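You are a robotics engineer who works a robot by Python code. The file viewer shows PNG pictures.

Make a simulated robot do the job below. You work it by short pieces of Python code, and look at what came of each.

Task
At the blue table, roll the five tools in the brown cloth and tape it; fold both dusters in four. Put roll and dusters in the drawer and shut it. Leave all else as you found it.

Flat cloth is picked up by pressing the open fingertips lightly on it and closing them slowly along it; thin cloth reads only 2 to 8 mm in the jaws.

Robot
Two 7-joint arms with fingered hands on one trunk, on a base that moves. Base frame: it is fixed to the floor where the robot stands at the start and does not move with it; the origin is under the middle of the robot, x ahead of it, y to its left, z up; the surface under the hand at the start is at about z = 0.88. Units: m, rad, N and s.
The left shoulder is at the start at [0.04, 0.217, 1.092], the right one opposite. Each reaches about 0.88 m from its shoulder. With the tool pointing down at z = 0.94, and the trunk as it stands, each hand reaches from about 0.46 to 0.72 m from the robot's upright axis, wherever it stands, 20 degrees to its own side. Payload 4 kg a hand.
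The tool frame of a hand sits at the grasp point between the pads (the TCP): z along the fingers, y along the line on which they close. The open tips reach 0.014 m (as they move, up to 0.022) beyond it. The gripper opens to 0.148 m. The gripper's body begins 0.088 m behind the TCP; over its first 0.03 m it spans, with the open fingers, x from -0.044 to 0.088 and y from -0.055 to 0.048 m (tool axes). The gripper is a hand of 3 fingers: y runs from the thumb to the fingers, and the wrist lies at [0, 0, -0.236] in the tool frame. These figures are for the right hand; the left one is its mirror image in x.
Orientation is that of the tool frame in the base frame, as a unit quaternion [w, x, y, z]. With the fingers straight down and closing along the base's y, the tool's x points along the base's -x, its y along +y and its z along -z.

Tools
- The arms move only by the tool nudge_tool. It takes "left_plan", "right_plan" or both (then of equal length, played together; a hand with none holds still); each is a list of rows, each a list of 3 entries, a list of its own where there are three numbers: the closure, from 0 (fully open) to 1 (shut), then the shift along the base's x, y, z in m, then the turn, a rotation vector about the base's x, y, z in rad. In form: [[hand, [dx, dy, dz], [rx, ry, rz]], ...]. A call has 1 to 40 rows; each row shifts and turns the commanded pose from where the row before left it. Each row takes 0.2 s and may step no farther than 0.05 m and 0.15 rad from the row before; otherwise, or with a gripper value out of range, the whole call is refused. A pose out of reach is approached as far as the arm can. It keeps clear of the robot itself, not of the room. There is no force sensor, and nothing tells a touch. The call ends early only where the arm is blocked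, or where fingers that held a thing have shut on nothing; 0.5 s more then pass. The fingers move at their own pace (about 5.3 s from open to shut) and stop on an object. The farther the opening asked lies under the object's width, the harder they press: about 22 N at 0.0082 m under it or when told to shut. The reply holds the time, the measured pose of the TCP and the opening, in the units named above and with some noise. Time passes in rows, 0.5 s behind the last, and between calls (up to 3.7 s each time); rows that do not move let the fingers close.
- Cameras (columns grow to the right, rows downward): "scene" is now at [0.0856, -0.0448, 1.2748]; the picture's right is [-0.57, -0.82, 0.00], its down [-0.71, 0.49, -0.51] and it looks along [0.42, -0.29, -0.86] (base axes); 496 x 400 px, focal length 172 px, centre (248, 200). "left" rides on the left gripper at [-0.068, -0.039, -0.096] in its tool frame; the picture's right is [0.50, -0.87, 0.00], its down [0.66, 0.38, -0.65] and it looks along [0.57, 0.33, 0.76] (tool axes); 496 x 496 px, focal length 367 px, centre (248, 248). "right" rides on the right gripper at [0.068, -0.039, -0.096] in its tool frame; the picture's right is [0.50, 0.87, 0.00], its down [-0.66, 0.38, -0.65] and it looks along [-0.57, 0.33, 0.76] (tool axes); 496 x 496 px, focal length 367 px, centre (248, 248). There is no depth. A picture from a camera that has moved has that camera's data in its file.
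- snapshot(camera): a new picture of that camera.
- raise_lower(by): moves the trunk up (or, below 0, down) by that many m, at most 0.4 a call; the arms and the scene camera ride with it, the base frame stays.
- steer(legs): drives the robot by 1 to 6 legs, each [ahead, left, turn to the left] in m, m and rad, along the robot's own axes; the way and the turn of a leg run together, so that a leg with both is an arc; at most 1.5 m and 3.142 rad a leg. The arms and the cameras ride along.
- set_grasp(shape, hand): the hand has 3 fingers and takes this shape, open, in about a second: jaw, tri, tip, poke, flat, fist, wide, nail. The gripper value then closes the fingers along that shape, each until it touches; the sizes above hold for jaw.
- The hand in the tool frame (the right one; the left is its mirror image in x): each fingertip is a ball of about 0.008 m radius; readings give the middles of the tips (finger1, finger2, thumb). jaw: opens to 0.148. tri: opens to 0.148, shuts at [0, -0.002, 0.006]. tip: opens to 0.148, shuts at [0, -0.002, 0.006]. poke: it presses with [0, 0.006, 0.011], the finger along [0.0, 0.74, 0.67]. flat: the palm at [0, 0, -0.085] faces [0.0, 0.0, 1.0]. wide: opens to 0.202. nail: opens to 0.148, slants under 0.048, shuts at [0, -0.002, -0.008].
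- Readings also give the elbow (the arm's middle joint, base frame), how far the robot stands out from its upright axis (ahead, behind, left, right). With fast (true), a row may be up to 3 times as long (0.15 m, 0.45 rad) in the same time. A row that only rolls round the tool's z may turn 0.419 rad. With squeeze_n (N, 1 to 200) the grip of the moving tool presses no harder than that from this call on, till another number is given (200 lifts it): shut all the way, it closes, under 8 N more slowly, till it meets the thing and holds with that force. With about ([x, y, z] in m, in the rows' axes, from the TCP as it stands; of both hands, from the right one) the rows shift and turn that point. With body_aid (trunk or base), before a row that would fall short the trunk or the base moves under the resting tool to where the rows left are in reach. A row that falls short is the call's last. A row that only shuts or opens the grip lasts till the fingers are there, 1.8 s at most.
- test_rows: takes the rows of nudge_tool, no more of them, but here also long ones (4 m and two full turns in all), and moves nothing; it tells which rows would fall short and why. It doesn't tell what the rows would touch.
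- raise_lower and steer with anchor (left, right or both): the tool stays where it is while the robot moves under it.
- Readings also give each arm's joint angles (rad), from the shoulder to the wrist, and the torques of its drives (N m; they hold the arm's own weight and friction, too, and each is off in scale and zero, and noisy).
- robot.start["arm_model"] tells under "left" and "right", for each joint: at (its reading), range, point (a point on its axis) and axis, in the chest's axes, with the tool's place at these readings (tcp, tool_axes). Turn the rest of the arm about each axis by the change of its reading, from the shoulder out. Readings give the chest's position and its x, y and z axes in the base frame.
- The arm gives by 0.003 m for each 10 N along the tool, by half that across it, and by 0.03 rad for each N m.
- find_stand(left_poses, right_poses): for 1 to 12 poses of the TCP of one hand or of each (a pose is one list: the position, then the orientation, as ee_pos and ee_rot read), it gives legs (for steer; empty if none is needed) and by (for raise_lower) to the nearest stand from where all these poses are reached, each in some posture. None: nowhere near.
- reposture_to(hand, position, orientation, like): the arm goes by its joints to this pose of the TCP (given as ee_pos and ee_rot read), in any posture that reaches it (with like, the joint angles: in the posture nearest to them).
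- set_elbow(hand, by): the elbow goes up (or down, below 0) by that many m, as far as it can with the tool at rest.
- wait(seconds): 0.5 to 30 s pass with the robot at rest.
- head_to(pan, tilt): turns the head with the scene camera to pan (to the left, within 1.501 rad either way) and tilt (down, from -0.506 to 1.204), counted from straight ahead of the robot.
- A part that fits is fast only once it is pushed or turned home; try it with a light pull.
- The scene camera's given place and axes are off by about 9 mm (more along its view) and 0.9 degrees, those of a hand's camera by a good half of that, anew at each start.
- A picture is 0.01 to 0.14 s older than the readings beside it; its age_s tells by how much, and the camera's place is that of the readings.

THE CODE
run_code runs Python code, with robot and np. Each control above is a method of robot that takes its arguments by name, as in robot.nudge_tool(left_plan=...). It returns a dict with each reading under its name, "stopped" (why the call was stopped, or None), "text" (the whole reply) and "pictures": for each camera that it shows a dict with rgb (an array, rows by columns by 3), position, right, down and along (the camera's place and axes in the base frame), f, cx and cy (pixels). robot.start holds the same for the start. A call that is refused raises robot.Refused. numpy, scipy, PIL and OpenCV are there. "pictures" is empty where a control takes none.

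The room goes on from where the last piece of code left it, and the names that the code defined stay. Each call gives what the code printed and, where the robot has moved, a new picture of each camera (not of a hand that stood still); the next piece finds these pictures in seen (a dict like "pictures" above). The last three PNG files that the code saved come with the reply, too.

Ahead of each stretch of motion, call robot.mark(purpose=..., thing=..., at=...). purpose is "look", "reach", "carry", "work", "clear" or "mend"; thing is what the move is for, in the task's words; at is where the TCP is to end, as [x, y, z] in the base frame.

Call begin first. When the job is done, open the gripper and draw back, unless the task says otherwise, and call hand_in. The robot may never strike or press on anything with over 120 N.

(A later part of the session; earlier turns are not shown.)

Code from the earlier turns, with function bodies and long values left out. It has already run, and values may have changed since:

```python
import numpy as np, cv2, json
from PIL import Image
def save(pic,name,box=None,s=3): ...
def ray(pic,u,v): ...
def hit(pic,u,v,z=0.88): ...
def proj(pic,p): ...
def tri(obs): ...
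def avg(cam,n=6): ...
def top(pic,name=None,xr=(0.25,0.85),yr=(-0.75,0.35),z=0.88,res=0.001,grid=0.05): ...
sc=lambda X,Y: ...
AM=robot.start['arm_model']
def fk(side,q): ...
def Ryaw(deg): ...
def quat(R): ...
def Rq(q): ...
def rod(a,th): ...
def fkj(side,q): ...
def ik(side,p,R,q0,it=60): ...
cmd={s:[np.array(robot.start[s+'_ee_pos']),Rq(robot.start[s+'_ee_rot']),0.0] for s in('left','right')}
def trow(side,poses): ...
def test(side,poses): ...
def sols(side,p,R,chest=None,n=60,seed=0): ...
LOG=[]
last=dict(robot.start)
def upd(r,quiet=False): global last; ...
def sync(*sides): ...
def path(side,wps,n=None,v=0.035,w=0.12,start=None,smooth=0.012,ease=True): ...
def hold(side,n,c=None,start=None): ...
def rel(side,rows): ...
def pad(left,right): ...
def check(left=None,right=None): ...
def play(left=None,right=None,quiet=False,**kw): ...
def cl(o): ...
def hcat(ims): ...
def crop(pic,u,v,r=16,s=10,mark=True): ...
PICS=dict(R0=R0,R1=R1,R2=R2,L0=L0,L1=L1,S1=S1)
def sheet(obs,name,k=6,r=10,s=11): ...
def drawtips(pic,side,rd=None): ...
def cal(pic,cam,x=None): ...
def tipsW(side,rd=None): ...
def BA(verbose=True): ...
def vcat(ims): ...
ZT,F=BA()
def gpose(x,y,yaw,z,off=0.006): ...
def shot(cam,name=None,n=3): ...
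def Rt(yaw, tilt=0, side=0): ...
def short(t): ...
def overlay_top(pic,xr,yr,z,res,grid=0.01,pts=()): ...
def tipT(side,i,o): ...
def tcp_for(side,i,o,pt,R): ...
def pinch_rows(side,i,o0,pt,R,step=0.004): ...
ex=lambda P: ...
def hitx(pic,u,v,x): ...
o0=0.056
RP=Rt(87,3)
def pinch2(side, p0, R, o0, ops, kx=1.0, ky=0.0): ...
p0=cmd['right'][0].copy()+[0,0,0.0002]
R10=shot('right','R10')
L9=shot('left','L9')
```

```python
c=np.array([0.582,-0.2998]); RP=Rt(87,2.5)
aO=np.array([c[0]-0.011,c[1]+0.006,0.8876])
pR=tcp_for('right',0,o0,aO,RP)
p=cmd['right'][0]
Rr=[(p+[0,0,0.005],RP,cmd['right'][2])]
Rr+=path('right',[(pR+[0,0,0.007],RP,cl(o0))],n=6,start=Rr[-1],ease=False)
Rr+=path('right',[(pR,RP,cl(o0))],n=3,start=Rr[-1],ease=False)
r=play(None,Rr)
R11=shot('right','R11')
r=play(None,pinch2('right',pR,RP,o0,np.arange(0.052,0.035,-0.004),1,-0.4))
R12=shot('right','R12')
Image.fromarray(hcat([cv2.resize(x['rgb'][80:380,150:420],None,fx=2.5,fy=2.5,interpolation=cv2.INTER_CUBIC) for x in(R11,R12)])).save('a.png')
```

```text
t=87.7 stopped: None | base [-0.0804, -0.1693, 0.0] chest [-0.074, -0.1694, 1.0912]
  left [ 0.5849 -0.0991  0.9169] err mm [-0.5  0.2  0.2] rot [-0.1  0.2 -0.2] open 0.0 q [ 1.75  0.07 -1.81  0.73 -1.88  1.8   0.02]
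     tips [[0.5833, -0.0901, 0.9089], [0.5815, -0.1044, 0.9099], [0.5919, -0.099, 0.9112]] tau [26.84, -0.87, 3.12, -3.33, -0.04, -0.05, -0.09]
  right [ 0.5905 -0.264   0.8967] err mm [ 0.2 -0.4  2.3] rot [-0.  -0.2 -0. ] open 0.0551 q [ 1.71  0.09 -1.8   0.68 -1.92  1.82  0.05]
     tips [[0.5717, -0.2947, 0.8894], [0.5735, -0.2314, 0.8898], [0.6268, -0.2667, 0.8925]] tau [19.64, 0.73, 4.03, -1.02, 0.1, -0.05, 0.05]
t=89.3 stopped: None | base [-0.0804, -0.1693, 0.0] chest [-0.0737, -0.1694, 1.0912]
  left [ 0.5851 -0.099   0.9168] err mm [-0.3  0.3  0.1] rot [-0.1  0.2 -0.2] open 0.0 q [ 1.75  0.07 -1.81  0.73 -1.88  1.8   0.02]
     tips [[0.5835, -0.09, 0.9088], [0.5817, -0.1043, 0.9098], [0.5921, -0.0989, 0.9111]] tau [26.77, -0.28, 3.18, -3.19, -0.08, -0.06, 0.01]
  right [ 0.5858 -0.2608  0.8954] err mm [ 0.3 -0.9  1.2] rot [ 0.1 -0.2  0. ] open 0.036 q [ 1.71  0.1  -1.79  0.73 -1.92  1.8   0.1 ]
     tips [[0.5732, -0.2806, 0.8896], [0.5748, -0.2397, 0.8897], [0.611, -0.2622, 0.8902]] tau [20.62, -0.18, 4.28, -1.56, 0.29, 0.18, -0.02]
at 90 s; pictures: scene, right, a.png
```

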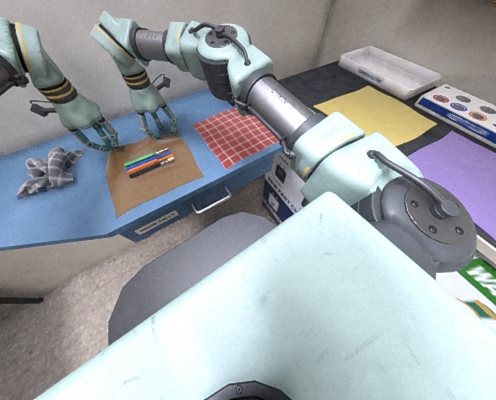

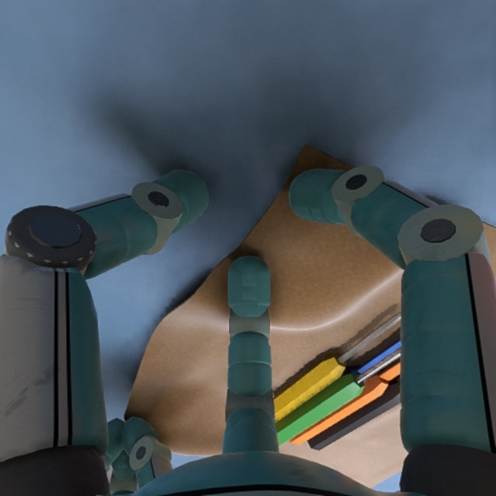

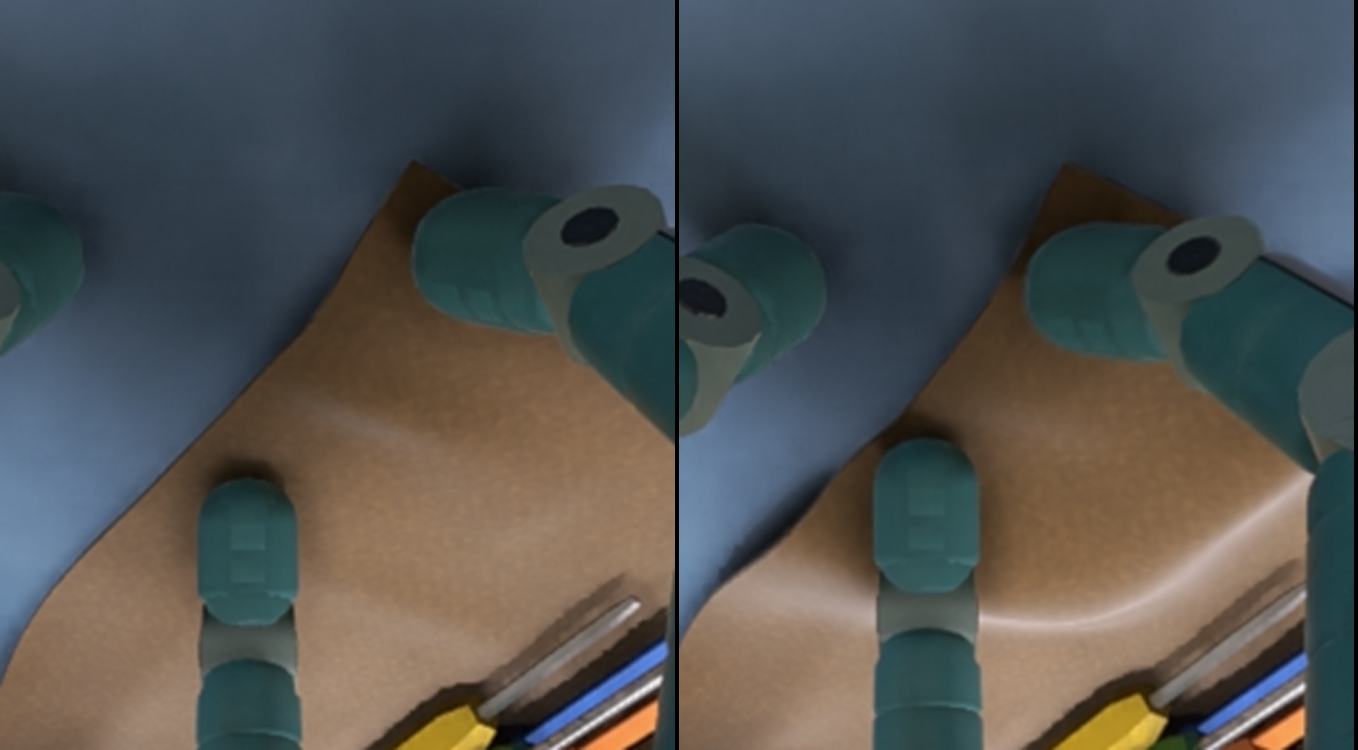

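```python
print(hit(R11,150+414/2.5,80+160/2.5,ZT+0.002),hit(R12,150+(1068-679)/2.5,80+161/2.5,ZT+0.002))
a=overlay_top(R11,(0.48,0.62),(-0.32,-0.12),ZT+0.002,0.0003,pts=tipsW('right',LOG[-2]))
b=overlay_top(R12,(0.48,0.62),(-0.32,-0.12),ZT+0.002,0.0003,pts=tipsW('right'))
Image.fromarray(hcat([a,b])).save('a.png')
S6=shot('scene','S6',8); save(S6,'b.png',(90,115,200,195),11)
```

```text
[ 0.5828 -0.2994  0.8814] [ 0.5813 -0.2946  0.8814]
at 90 s; pictures: a.png, b.png
```

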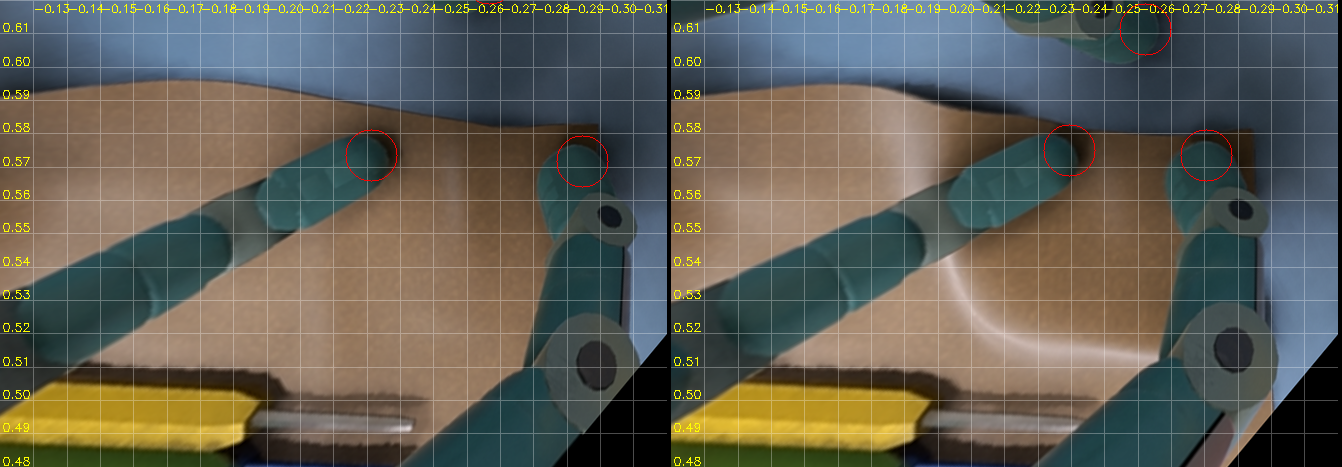

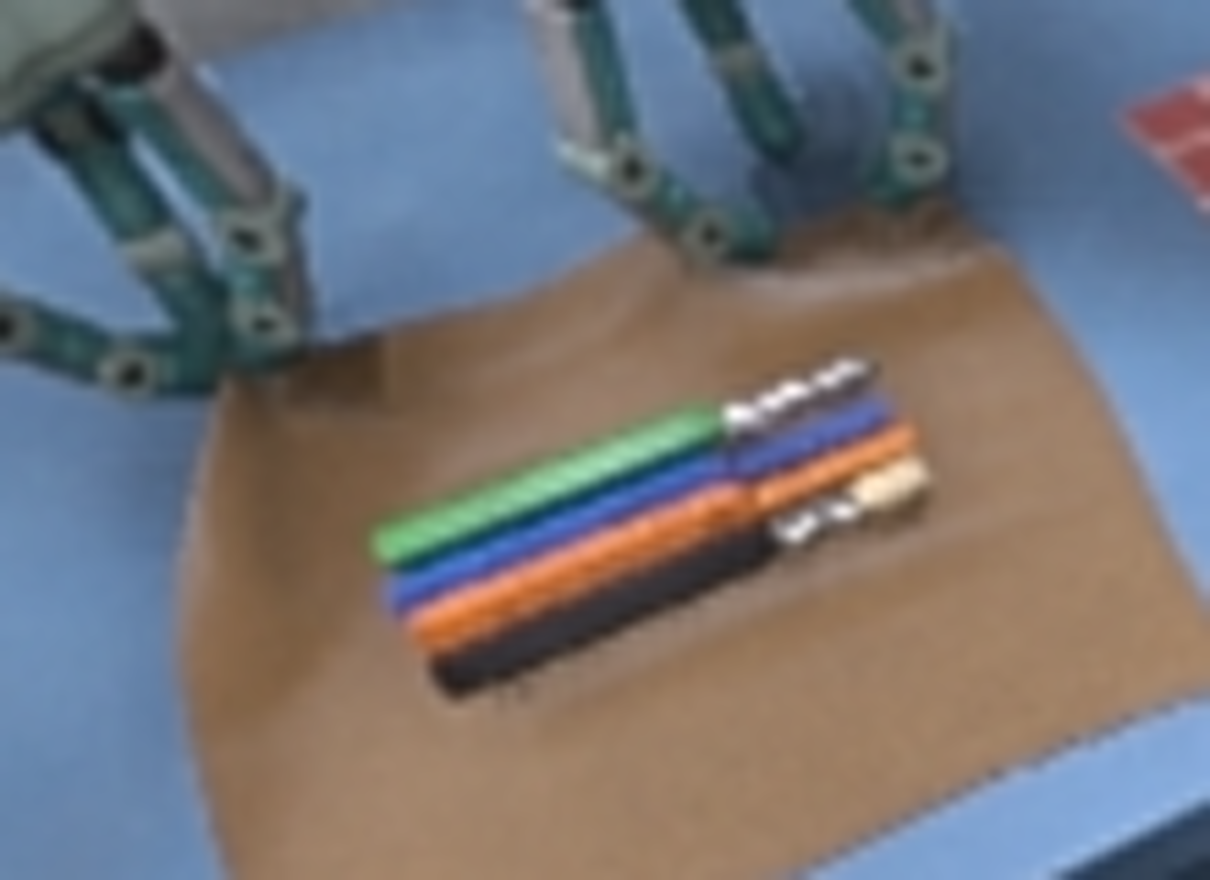

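```python
o0=0.09; RP=Rt(87,3)
aO=np.array([0.570,-0.294,0.8874])
pR=tcp_for('right',0,o0,aO,RP)
p=cmd['right'][0]
Rr=[(p+[0,0,0.007],RP,cmd['right'][2])]
Rr+=path('right',[(pR+[0,0,0.009],RP,cl(o0))],n=10,start=Rr[-1],ease=False)
Rr+=path('right',[(pR,RP,cl(o0))],n=3,start=Rr[-1],ease=False)
t=check(None,Rr); print(pR,t)
if 'every row' in t:
    r=play(None,Rr)
    R11=shot('right','R11')
    r=play(None,pinch2('right',pR,RP,o0,np.arange(0.086,0.065,-0.004),1,0))
    R12=shot('right','R12')
    Image.fromarray(hcat([cv2.resize(x['rgb'][80:420,130:470],None,fx=2,fy=2,interpolation=cv2.INTER_CUBIC) for x in(R11,R12)])).save('a.png')
```

```text
[ 0.5985 -0.2495  0.8948] every row is in reach
right fingertips at the last pose, as now bent (base frame): [[0.584, -0.272, 0.888], [0.587, -0.227, 0.888], [0.624, -0.252, 0.89]]
t=92.8 stopped: None | base [-0.0804, -0.1693, 0.0] chest [-0.0738, -0.1692, 1.0912]
  left [ 0.5849 -0.099   0.9168] err mm [-0.5  0.3  0.1] rot [-0.1  0.2 -0.2] open 0.0 q [ 1.75  0.07 -1.81  0.73 -1.88  1.8   0.02]
     tips [[0.5833, -0.09, 0.9088], [0.5815, -0.1043, 0.9098], [0.5919, -0.0989, 0.9111]] tau [27.0, 0.01, 2.7, -2.25, -0.01, -0.14, -0.16]
  right [ 0.5997 -0.2504  0.8971] err mm [ 1.2 -0.9  2.3] rot [-0.2  0.  -0.1] open 0.09 q [ 1.7  -0.   -1.82  0.51 -1.91  1.83 -0.03]
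     tips [[0.5701, -0.2951, 0.8894], [0.5762, -0.2037, 0.8903], [0.6529, -0.2528, 0.8946]] tau [20.87, 0.29, 3.41, -1.94, 0.04, -0.05, 0.0]
t=94.6 stopped: None | base [-0.0804, -0.1693, 0.0] chest [-0.0737, -0.1693, 1.0911]
  left [ 0.5851 -0.099   0.9166] err mm [-0.3  0.3 -0.1] rot [-0.1  0.2 -0.2] open 0.0 q [ 1.75  0.07 -1.81  0.73 -1.88  1.8   0.02]
     tips [[0.5835, -0.09, 0.9086], [0.5817, -0.1043, 0.9096], [0.5921, -0.0989, 0.9109]] tau [27.29, 0.04, 2.8, -2.99, 0.01, -0.1, -0.07]
  right [ 0.5929 -0.2504  0.897 ] err mm [ 0.4 -1.2  2.5] rot [-0.2 -0.1 -0. ] open 0.0648 q [ 1.71  0.04 -1.81  0.63 -1.91  1.82  0.05]
     tips [[0.5733, -0.2844, 0.8894], [0.5748, -0.2144, 0.89], [0.6344, -0.2534, 0.8927]] tau [19.42, 0.51, 3.98, -1.25, 0.5, 0.29, 0.01]
at 95 s; pictures: scene, right, a.png
```

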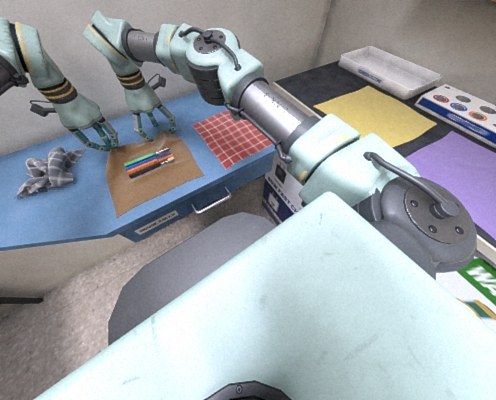

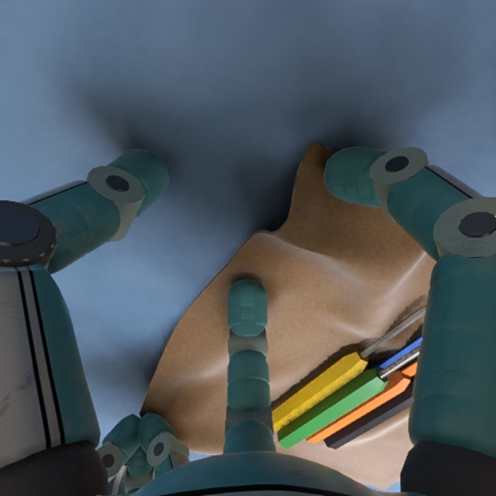

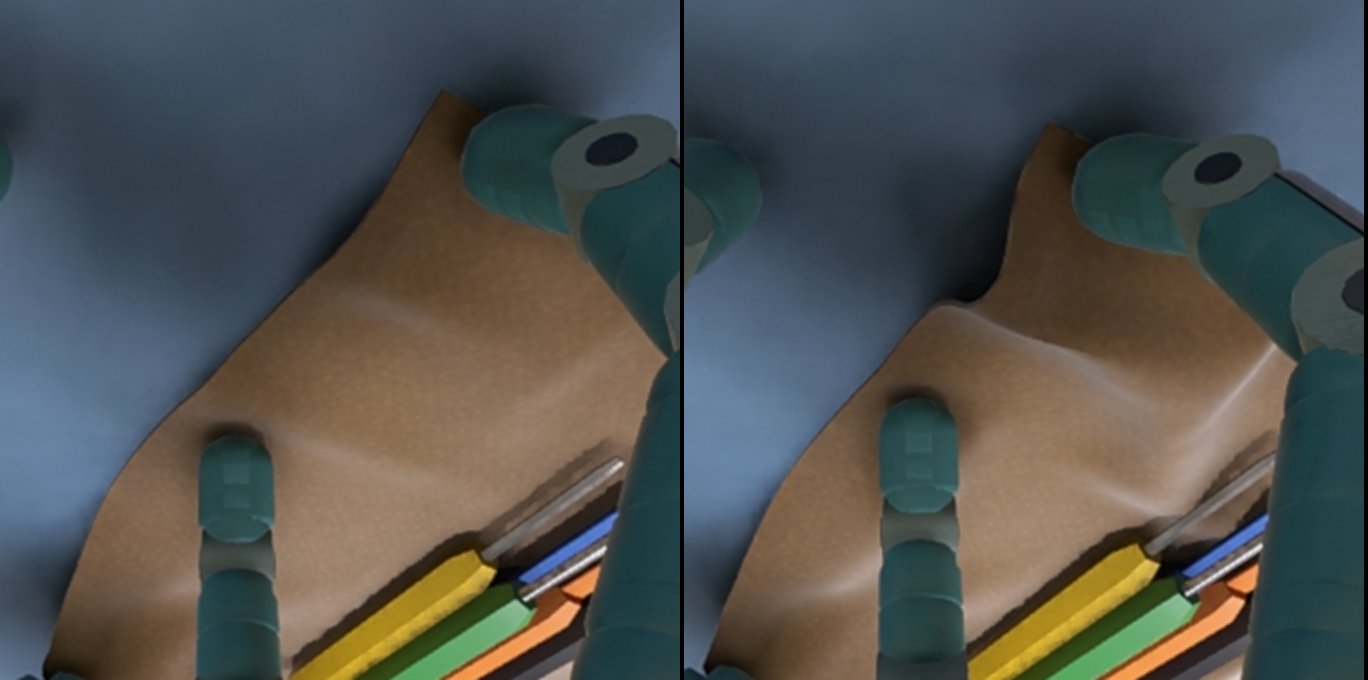

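```python
robot.mark(purpose='work',thing='far edge of the brown cloth',at=[0.575,-0.25,0.917])
ops=list(np.arange(0.061,0.0115,-0.0045))+[0.007,0.003,0,0]
Rr=pinch2('right',pR,RP,o0,ops,1,0)
Rr=[(p+[0,0,0.002*np.clip((0.045-o)/0.02,0,1)],R,c) for (p,R,c),o in zip(Rr,ops)]
Rr+=path('right',[(Rr[-1][0]+[-0.002,0,0.02],None,1)],n=4,start=Rr[-1])
r=play(None,Rr)
S6=shot('scene','S6',8); save(S6,'b.png',(90,115,200,195),11)
```

```text
t=99.1 stopped: None | base [-0.0804, -0.1693, 0.0] chest [-0.0733, -0.1695, 1.0911]
  left [ 0.5854 -0.0991  0.9165] err mm [-0.   0.2 -0.2] rot [-0.1  0.2 -0.2] open 0.0 q [ 1.75  0.07 -1.81  0.73 -1.88  1.8   0.02]
     tips [[0.5838, -0.0901, 0.9085], [0.582, -0.1044, 0.9095], [0.5924, -0.099, 0.9108]] tau [27.06, 0.26, 2.84, -3.55, -0.04, 0.0, -0.09]
  right [ 0.574  -0.2484  0.9153] err mm [-0.1 -0.  -0.3] rot [-0.1 -0.1 -0. ] open 0.0 q [ 1.76  0.12 -1.79  0.83 -1.92  1.82  0.17]
     tips [[0.57, -0.2535, 0.9083], [0.5708, -0.2402, 0.908], [0.582, -0.2486, 0.9086]] tau [22.83, 0.21, 5.31, -2.36, 0.05, 0.07, -0.03]
at 99 s; pictures: scene, right, b.png
```

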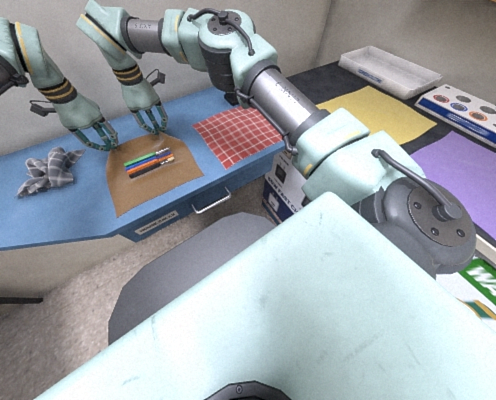

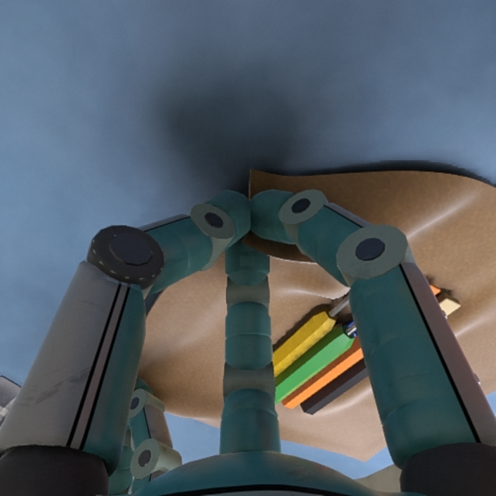

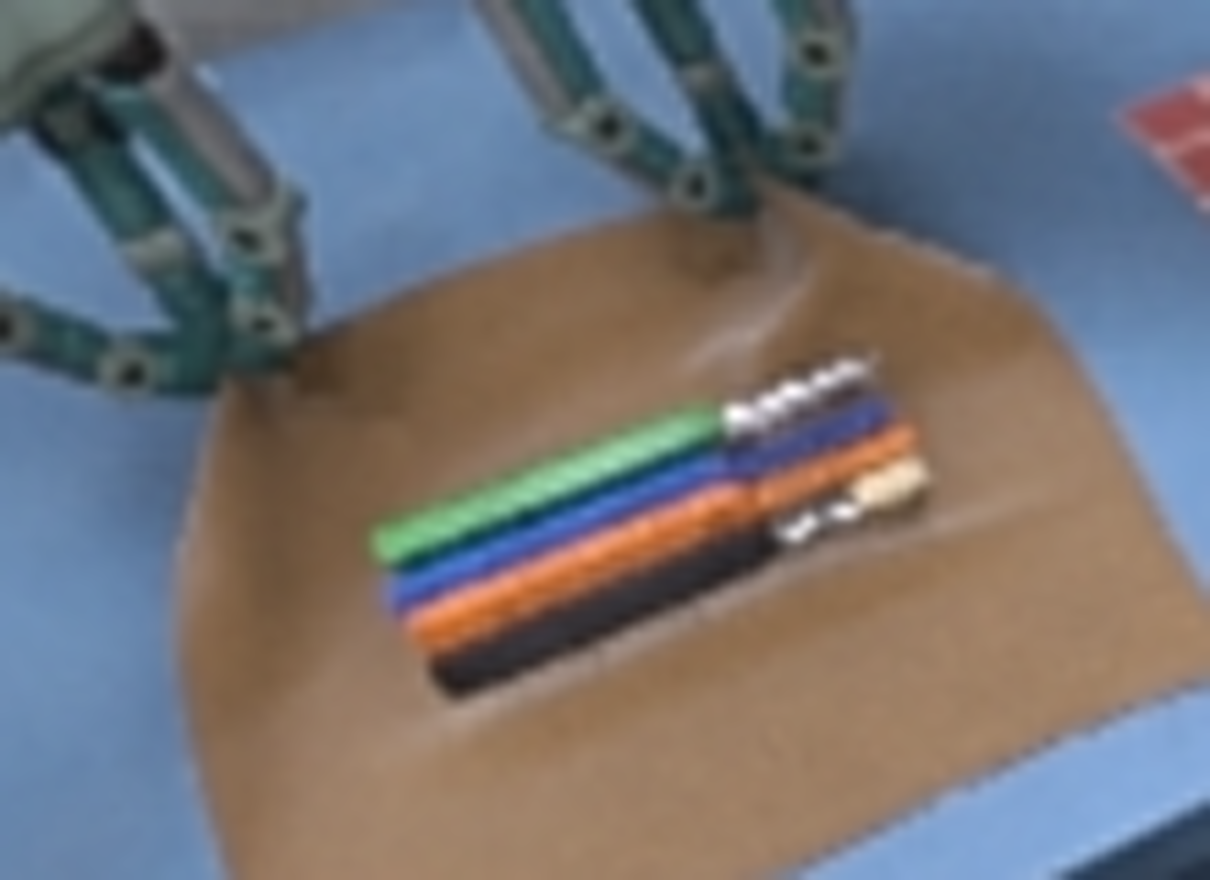

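```python
sync()
def fl(side,x,z,tilt,dy=0):
    y0,x0=(-0.099,0.585) if side=='left' else (-0.2484,0.577)
    return (np.array([x+(0 if side=='left' else -0.008),y0+(0.585-x)*0.052+dy,z]),Rt(87,tilt),1.0)
W=[(0.562,0.945,5),(0.525,0.972,10),(0.485,0.984,15)]
Lr=path('left',[fl('left',*w) for w in W],n=11); Rr=path('right',[fl('right',*w) for w in W],n=11)
W2=[(0.45,0.968,22),(0.428,0.935,30),(0.424,0.902,35)]
robot.mark(purpose='work',thing='roll the brown cloth over the tools',at=fl('right',*W2[-1])[0].tolist())
print(short(check(Lr+[fl('left',*w) for w in W2],Rr+[fl('right',*w) for w in W2])))
r=play(Lr,Rr)
S6=shot('scene','S6',8); save(S6,'b.png',(90,105,220,205),9)
```

```text
every row is in reach
t=102.7 stopped: None | base [-0.0804, -0.1693, 0.0] chest [-0.0741, -0.1694, 1.0917]
  left [ 0.4843 -0.0946  0.9835] err mm [-0.7 -0.8 -0.5] rot [ 0.  -0.1  0.3] open 0.0 q [ 1.93  0.39 -1.72  1.61 -2.02  1.74  0.64]
     tips [[0.4842, -0.0857, 0.9753], [0.4823, -0.1, 0.976], [0.4907, -0.0951, 0.979]] tau [23.24, 0.52, 5.14, -3.22, -0.31, -0.2, -0.1]
  right [ 0.4765 -0.2436  0.9842] err mm [-0.5 -0.4  0.2] rot [ 0.1  0.  -0. ] open 0.0 q [ 1.91  0.38 -1.68  1.64 -2.08  1.81  0.73]
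     tips [[0.474, -0.2488, 0.9766], [0.4753, -0.2355, 0.9767], [0.4857, -0.2439, 0.9793]] tau [19.34, 0.65, 7.69, -2.1, -0.25, -0.09, 0.0]
at 106 s; pictures: scene, right, left, b.png
```

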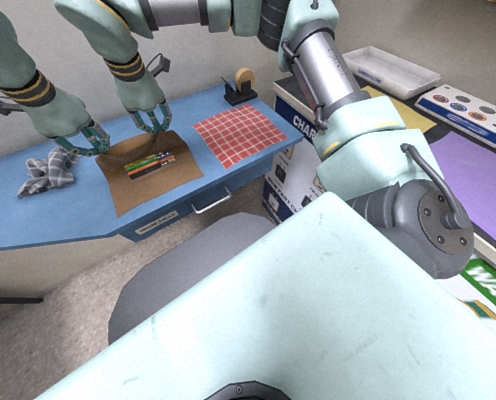

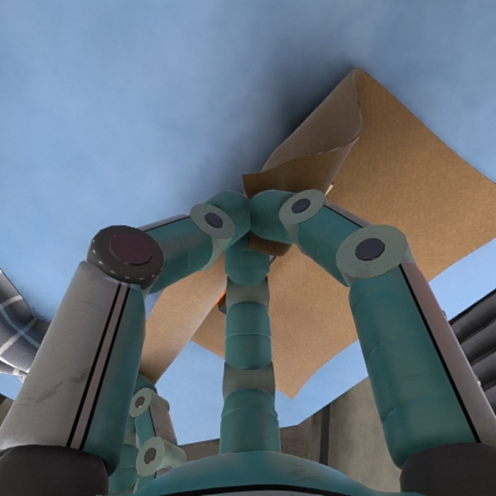

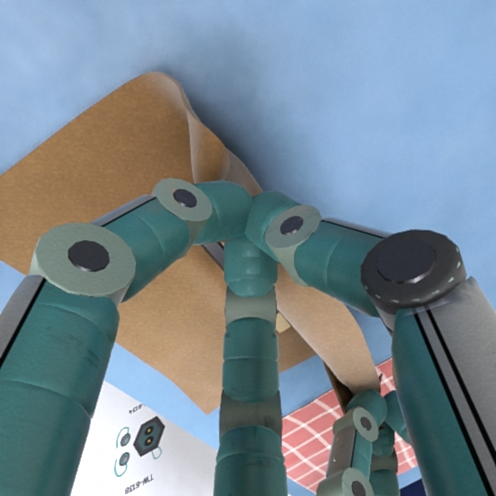

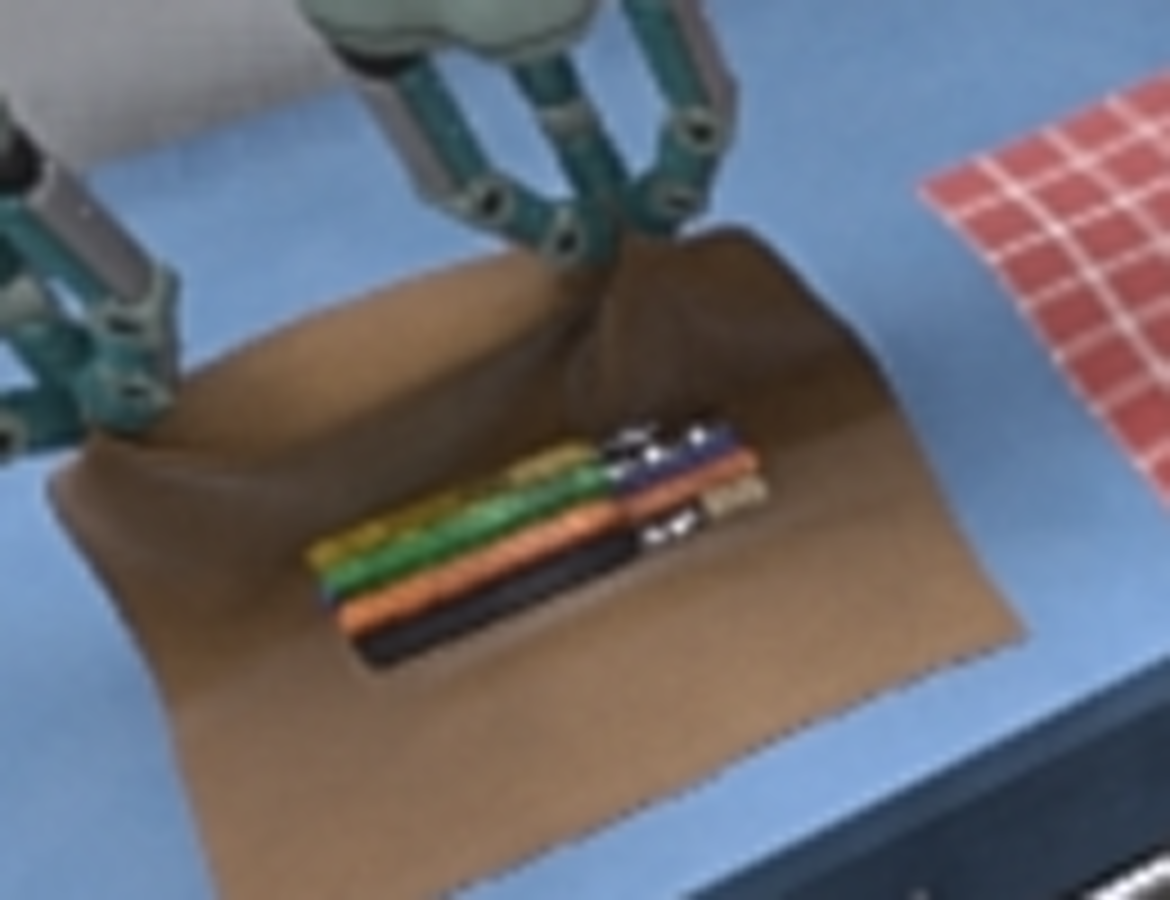

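```python
W2=[(0.452,0.972,22),(0.43,0.94,30),(0.424,0.903,35)]
Lr=path('left',[fl('left',*w,dy=d) for w,d in zip(W2,(0.005,0.008,0.008))],n=10); Rr=path('right',[fl('right',*w,dy=-d) for w,d in zip(W2,(0.005,0.008,0.008))],n=10)
r=play(Lr,Rr)
S6=shot('scene','S6',8); save(S6,'b.png',(90,115,220,225),9)
```

```text
t=112.3 stopped: None | base [-0.0804, -0.1693, 0.0] chest [-0.0748, -0.1692, 1.0917]
  left [ 0.4232 -0.0827  0.9028] err mm [-0.8 -0.1 -0.2] rot [-0.   0.   0.2] open 0.0 q [ 1.81  0.5  -1.84  2.23 -2.63  1.69  1.27]
     tips [[0.427, -0.0758, 0.8963], [0.4215, -0.0843, 0.8955], [0.43, -0.0832, 0.9001]] tau [19.89, -1.26, 4.5, -1.72, -0.47, -0.11, -0.06]
  right [ 0.4148 -0.2483  0.9032] err mm [-1.2 -0.3  0.2] rot [ 0.   0.1 -0.2] open 0.0 q [ 1.81  0.43 -1.83  2.23 -2.65  1.81  1.35]
     tips [[0.415, -0.2536, 0.8953], [0.4163, -0.2404, 0.8956], [0.4251, -0.2487, 0.9017]] tau [16.43, -0.25, 6.96, -1.17, -0.45, 0.0, -0.04]
at 115 s; pictures: scene, right, left, b.png
```

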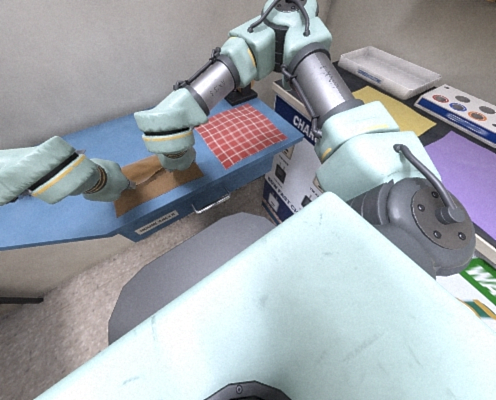

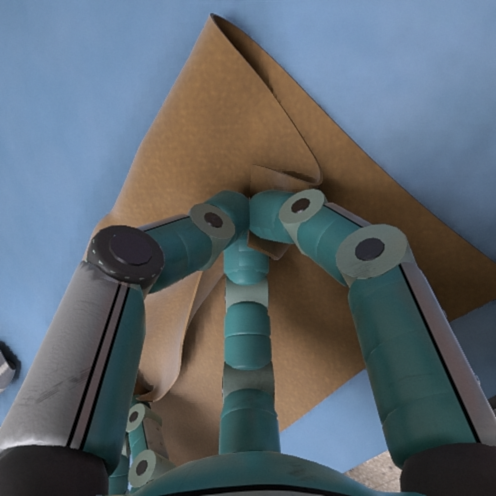

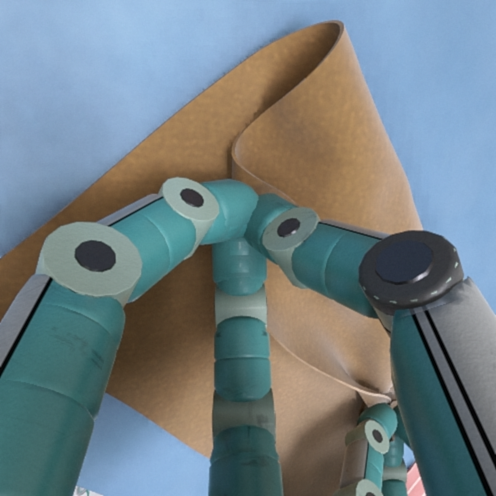

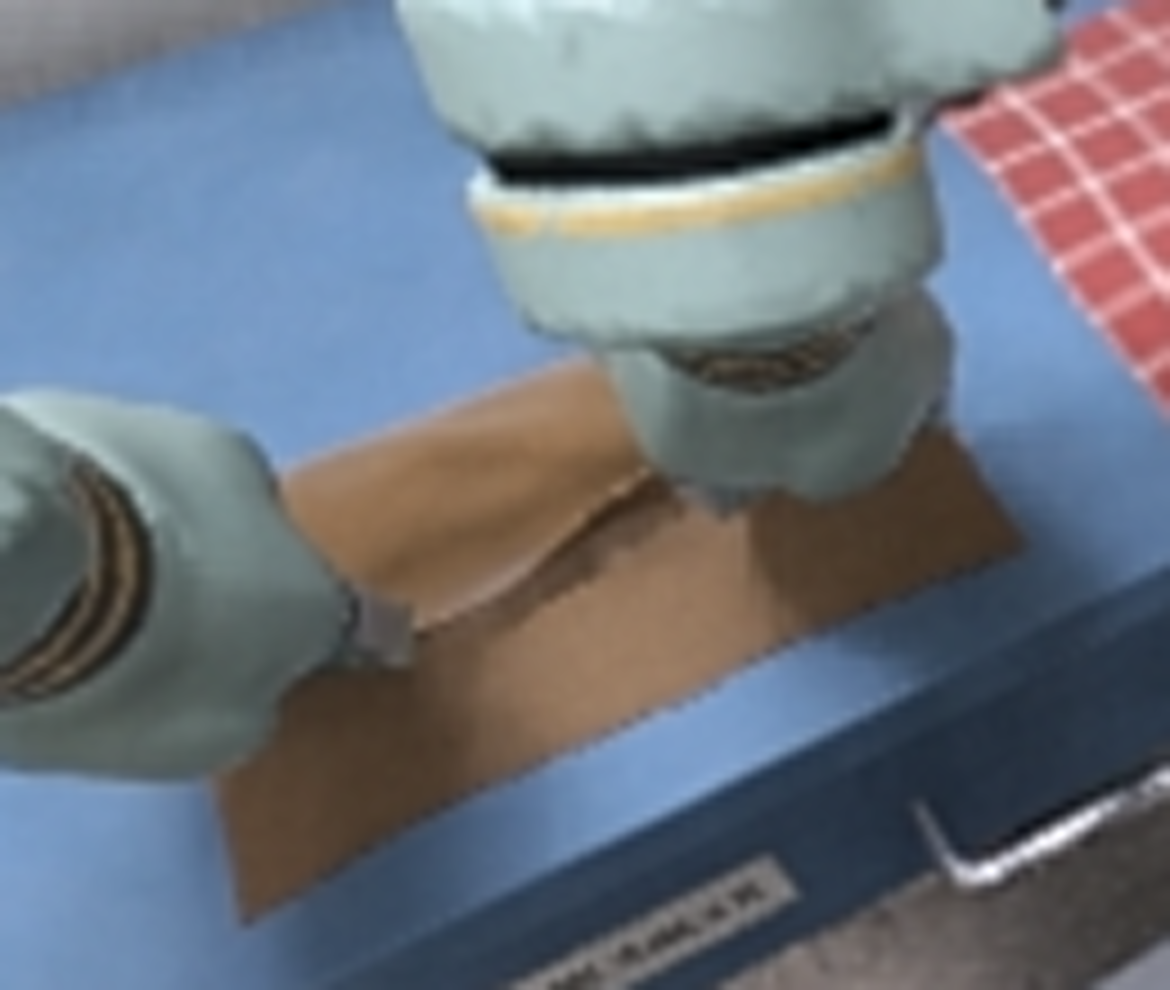

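```python
sync()
robot.mark(purpose='clear',thing='brown cloth flap',at=[0.44,-0.26,0.97])
O3=cl(0.03)
out={}
for s,sg in(('left',1),('right',-1)):
    p,R,_=cmd[s]
    rows=path(s,[(p+[0,0.004*sg,0.002],R,O3)],n=6,ease=False)
    rows+=path(s,[(p+[-0.008,0.012*sg,0.03],Rt(87,28),O3),(p+[0.015,0.03*sg,0.07],Rt(87,10),cl(0.045))],n=7,start=rows[-1])
    out[s]=rows
print(short(check(out['left'],out['right'])))
r=play(out['left'],out['right'])
S6=shot('scene','S6',8); save(S6,'b.png',(90,115,220,225),9)
```

```text
every row is in reach
t=120.8 stopped: None | base [-0.0804, -0.1693, 0.0] chest [-0.0744, -0.1693, 1.0916]
  left [ 0.438  -0.0525  0.9729] err mm [-0.2  0.2  0.1] rot [-0.3 -0.1  0.2] open 0.0454 q [ 1.94  0.52 -1.72  1.78 -1.97  1.77  0.65]
     tips [[0.4253, -0.0254, 0.9641], [0.4235, -0.0783, 0.9642], [0.4681, -0.0548, 0.9725]] tau [21.28, -0.88, 5.05, -2.98, -0.16, -0.14, -0.04]
  right [ 0.431  -0.2789  0.9716] err mm [ 1.2 -0.6 -1.6] rot [-0.1 -0.1 -0.1] open 0.0454 q [ 1.91  0.5  -1.68  1.8  -2.03  1.84  0.76]
     tips [[0.4156, -0.3035, 0.9645], [0.4184, -0.2522, 0.9624], [0.4612, -0.2804, 0.9708]] tau [17.58, -0.81, 7.49, -2.08, -0.28, -0.14, 0.06]
at 121 s; pictures: scene, right, left, b.png
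```

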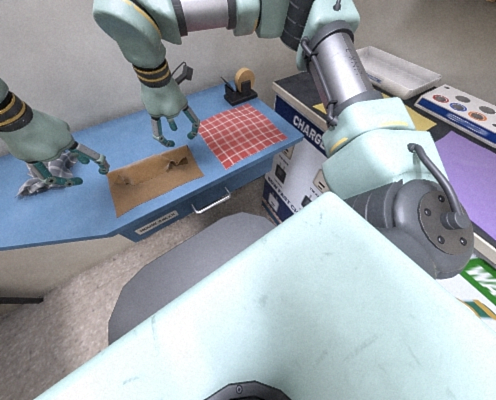

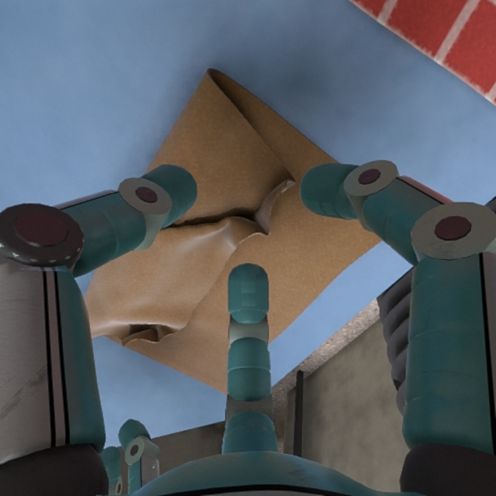

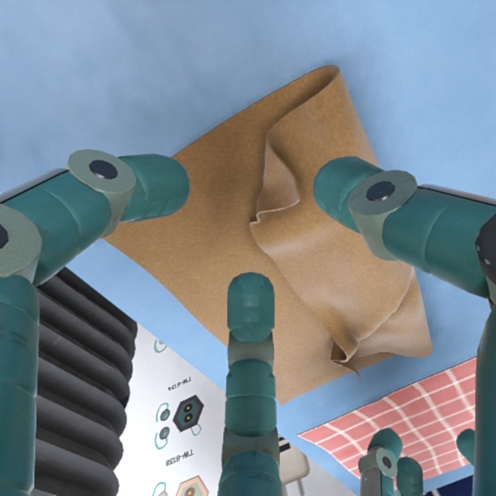

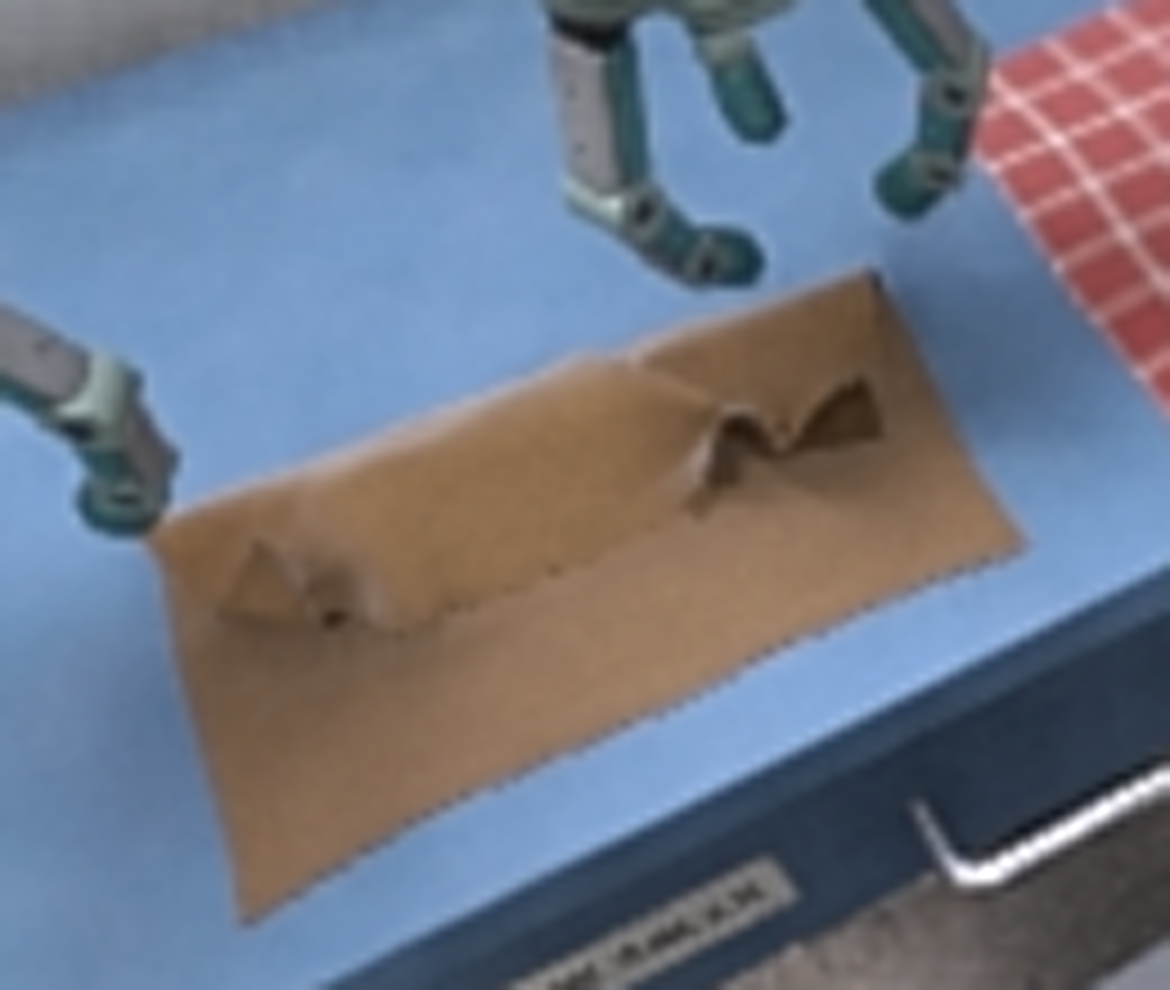

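```python
L10=shot('left','L10'); R13=shot('right','R13')
kw=dict(xr=(0.31,0.55),yr=(-0.33,-0.01),res=0.0005,grid=0.02)
Image.fromarray(vcat([hcat([top(L10,None,z=ZT+0.002,**kw),top(R13,None,z=ZT+0.002,**kw)]),hcat([top(S6,None,z=ZT+0.002,**kw),top(S6,None,z=ZT+0.022,**kw)])])).save('a.png')
save(L10,'b.png',(180,40,460,420),3)
```

```text
at 121 s; pictures: a.png, b.png
```

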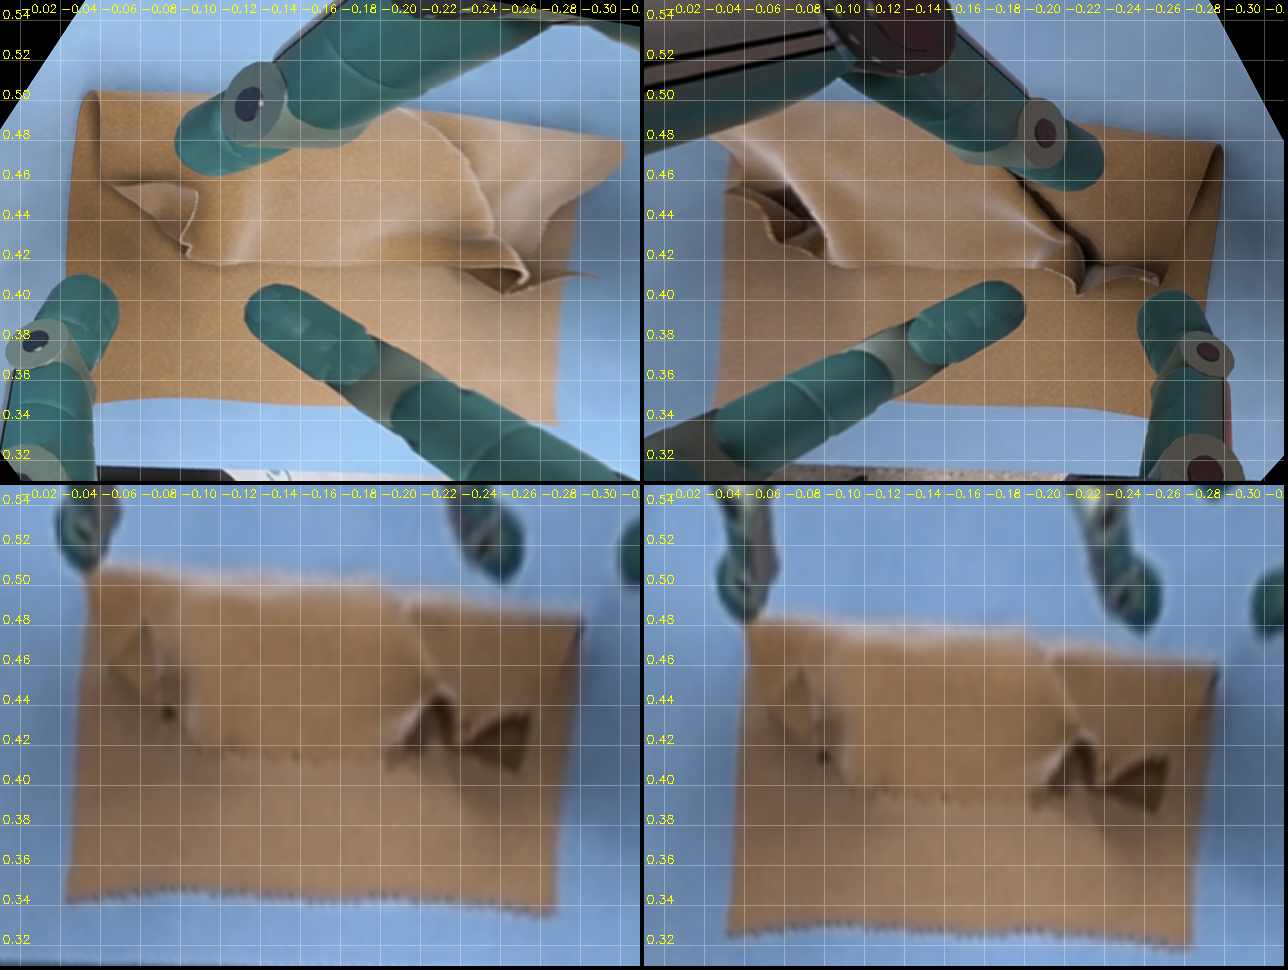

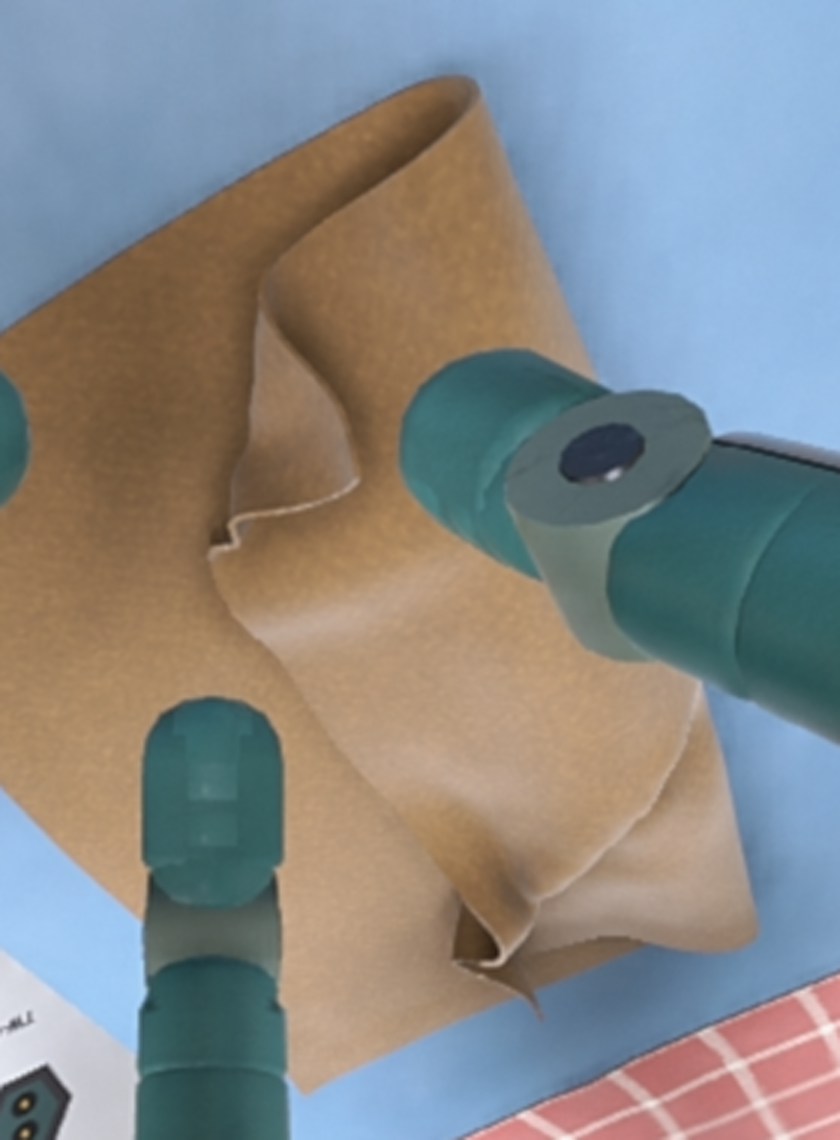

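```python
chest=lambda:np.array(last['chest position'])
def best_swivel(side,p,R,q0,ch=None):
    ch=chest() if ch is None else ch
    lo,hi=np.array(AM[side]['range']).T; q,e=ik(side,np.array(p)-ch,R,q0); return q,e,fkj(side,q)[3][3]+ch
for ch in(chest(),chest()+[-0.06,0,0],chest()+[0,0,0.1],chest()+[0,0,-0.1]):
    print('chest',ch)
    q=np.array(last['right_joint angles'])
    for t in(0,15,30,45,55,65,75):
        p=np.array([0.465-0.0004*t,-0.152,0.90+0.0004*t])
        q,e,el=best_swivel('right',p,Rt(87,t),q,ch); print(t,q.round(2),round(e,4),el.round(2))
for m,q,el in sols('right',[0.435,-0.152,0.925],Rt(87,70),chest(),n=50)[:14]: print(round(m,2),q.round(2),el.round(3))
```

```text
chest [-0.0744 -0.1693  1.0916]
0 [ 1.73  0.11 -1.71  1.27 -1.94  1.81  0.63] 0.0 [ 0.32 -0.39  1.15]
15 [ 1.77  0.17 -1.73  1.59 -2.14  1.69  0.97] 0.0 [ 0.32 -0.42  1.16]
30 [ 1.83  0.17 -1.81  1.84 -2.41  1.67  1.27] 0.0 [ 0.32 -0.42  1.18]
45 [ 1.88  0.11 -1.94  2.02 -2.71  1.76  1.53] 0.0 [ 0.31 -0.4   1.2 ]
55 [ 2.07 -0.06 -2.22  2.11 -2.75  1.64  1.94] 0.0 [ 0.29 -0.34  1.25]
65 [ 2.23 -0.33 -2.46  2.16 -2.78  1.57  2.36] 0.0 [ 0.24 -0.25  1.28]
75 [ 2.25 -0.37 -2.54  2.15 -2.83  1.61  2.41] 0.0362 [ 0.24 -0.23  1.29]
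chest [-0.1344 -0.1693  1.0916]
0 [ 1.72 -0.03 -1.77  0.86 -1.9   1.84  0.33] 0.0 [ 0.26 -0.34  1.14]
15 [ 1.76  0.1  -1.76  1.3  -2.09  1.65  0.76] 0.0 [ 0.26 -0.39  1.16]
30 [ 1.8   0.15 -1.83  1.6  -2.34  1.57  1.11] 0.0 [ 0.26 -0.41  1.17]
45 [ 1.85  0.13 -1.95  1.81 -2.65  1.61  1.42] 0.0 [ 0.26 -0.4   1.18]
55 [ 2.02 -0.01 -2.23  1.91 -2.72  1.5   1.82] 0.0 [ 0.24 -0.36  1.24]
65 [ 2.17 -0.25 -2.5   1.98 -2.79  1.44  2.25] 0.0 [ 0.2  -0.27  1.27]
75 [ 2.17 -0.37 -2.54  1.97 -2.83  1.62  2.29] 0.019 [ 0.19 -0.23  1.26]
chest [-0.0744 -0.1693  1.1916]
0 [ 1.56  0.1  -1.75  1.26 -2.03  1.67  0.71] 0.0001 [ 0.33 -0.39  1.18]
15 [ 1.6   0.16 -1.81  1.58 -2.28  1.57  1.07] 0.0 [ 0.33 -0.41  1.2 ]
30 [ 1.64  0.15 -1.92  1.81 -2.58  1.6   1.39] 0.0 [ 0.33 -0.41  1.21]
45 [ 1.82 -0.02 -2.23  1.96 -2.78  1.55  1.86] 0.0 [ 0.32 -0.35  1.27]
55 [ 1.96 -0.28 -2.51  2.02 -2.83  1.51  2.29] 0.0 [ 0.29 -0.27  1.3 ]
65 [ 1.98 -0.37 -2.54  2.   -2.83  1.63  2.32] 0.0261 [ 0.28 -0.23  1.3 ]
75 [ 1.99 -0.37 -2.54  1.98 -2.83  1.69  2.28] 0.0669 [ 0.28 -0.23  1.31]
chest [-0.0744 -0.1693  0.9916]
0 [ 1.92  0.08 -1.71  1.16 -1.85  1.97  0.48] 0.0001 [ 0.31 -0.38  1.11]
15 [ 1.96  0.16 -1.69  1.5  -2.01  1.81  0.81] 0.0 [ 0.3  -0.41  1.13]
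30 [ 2.01  0.18 -1.72  1.76 -2.22  1.74  1.11] 0.0 [ 0.29 -0.42  1.14]
45 [ 2.07  0.16 -1.81  1.98 -2.48  1.76  1.38] 0.0 [ 0.29 -0.41  1.16]
55 [ 2.11  0.11 -1.9   2.09 -2.67  1.83  1.54] 0.0002 [ 0.28 -0.39  1.17]
65 [ 2.3  -0.06 -2.15  2.18 -2.71  1.71  1.91] 0.0 [ 0.24 -0.34  1.22]
75 [ 2.47 -0.32 -2.38  2.23 -2.74  1.62  2.32] 0.0 [ 0.19 -0.25  1.25]
0.34 [ 0.63 -0.06 -0.99  2.17  1.69  2.36 -0.13] [ 0.189 -0.338  0.809]
0.3 [ 0.57 -0.1  -0.93  2.17  0.21 -2.27 -1.65] [ 0.172 -0.324  0.799]
0.29 [ 1.91 -0.11 -2.22  2.17  1.42 -2.21  0.16] [ 0.307 -0.321  1.198]
0.24 [ 0.82  0.05 -1.17  2.17  1.65  2.62 -0.07] [ 0.238 -0.373  0.853]
0.21 [ 2.02 -0.19 -2.32  2.17  1.39 -2.04  0.2 ] [ 0.289 -0.292  1.228]
0.2 [ 0.85  0.06 -1.2   2.17  1.65  2.67 -0.07] [ 0.245 -0.377  0.861]
0.08 [ 0.94  0.09 -1.29  2.17  1.63  2.78 -0.04] [ 0.263 -0.387  0.885]
0.03 [ 0.28 -0.37 -0.67  2.17  1.8   1.79 -0.26] [ 0.079 -0.234  0.78 ]
at 121 s; pictures: none, as the robot has not moved
```

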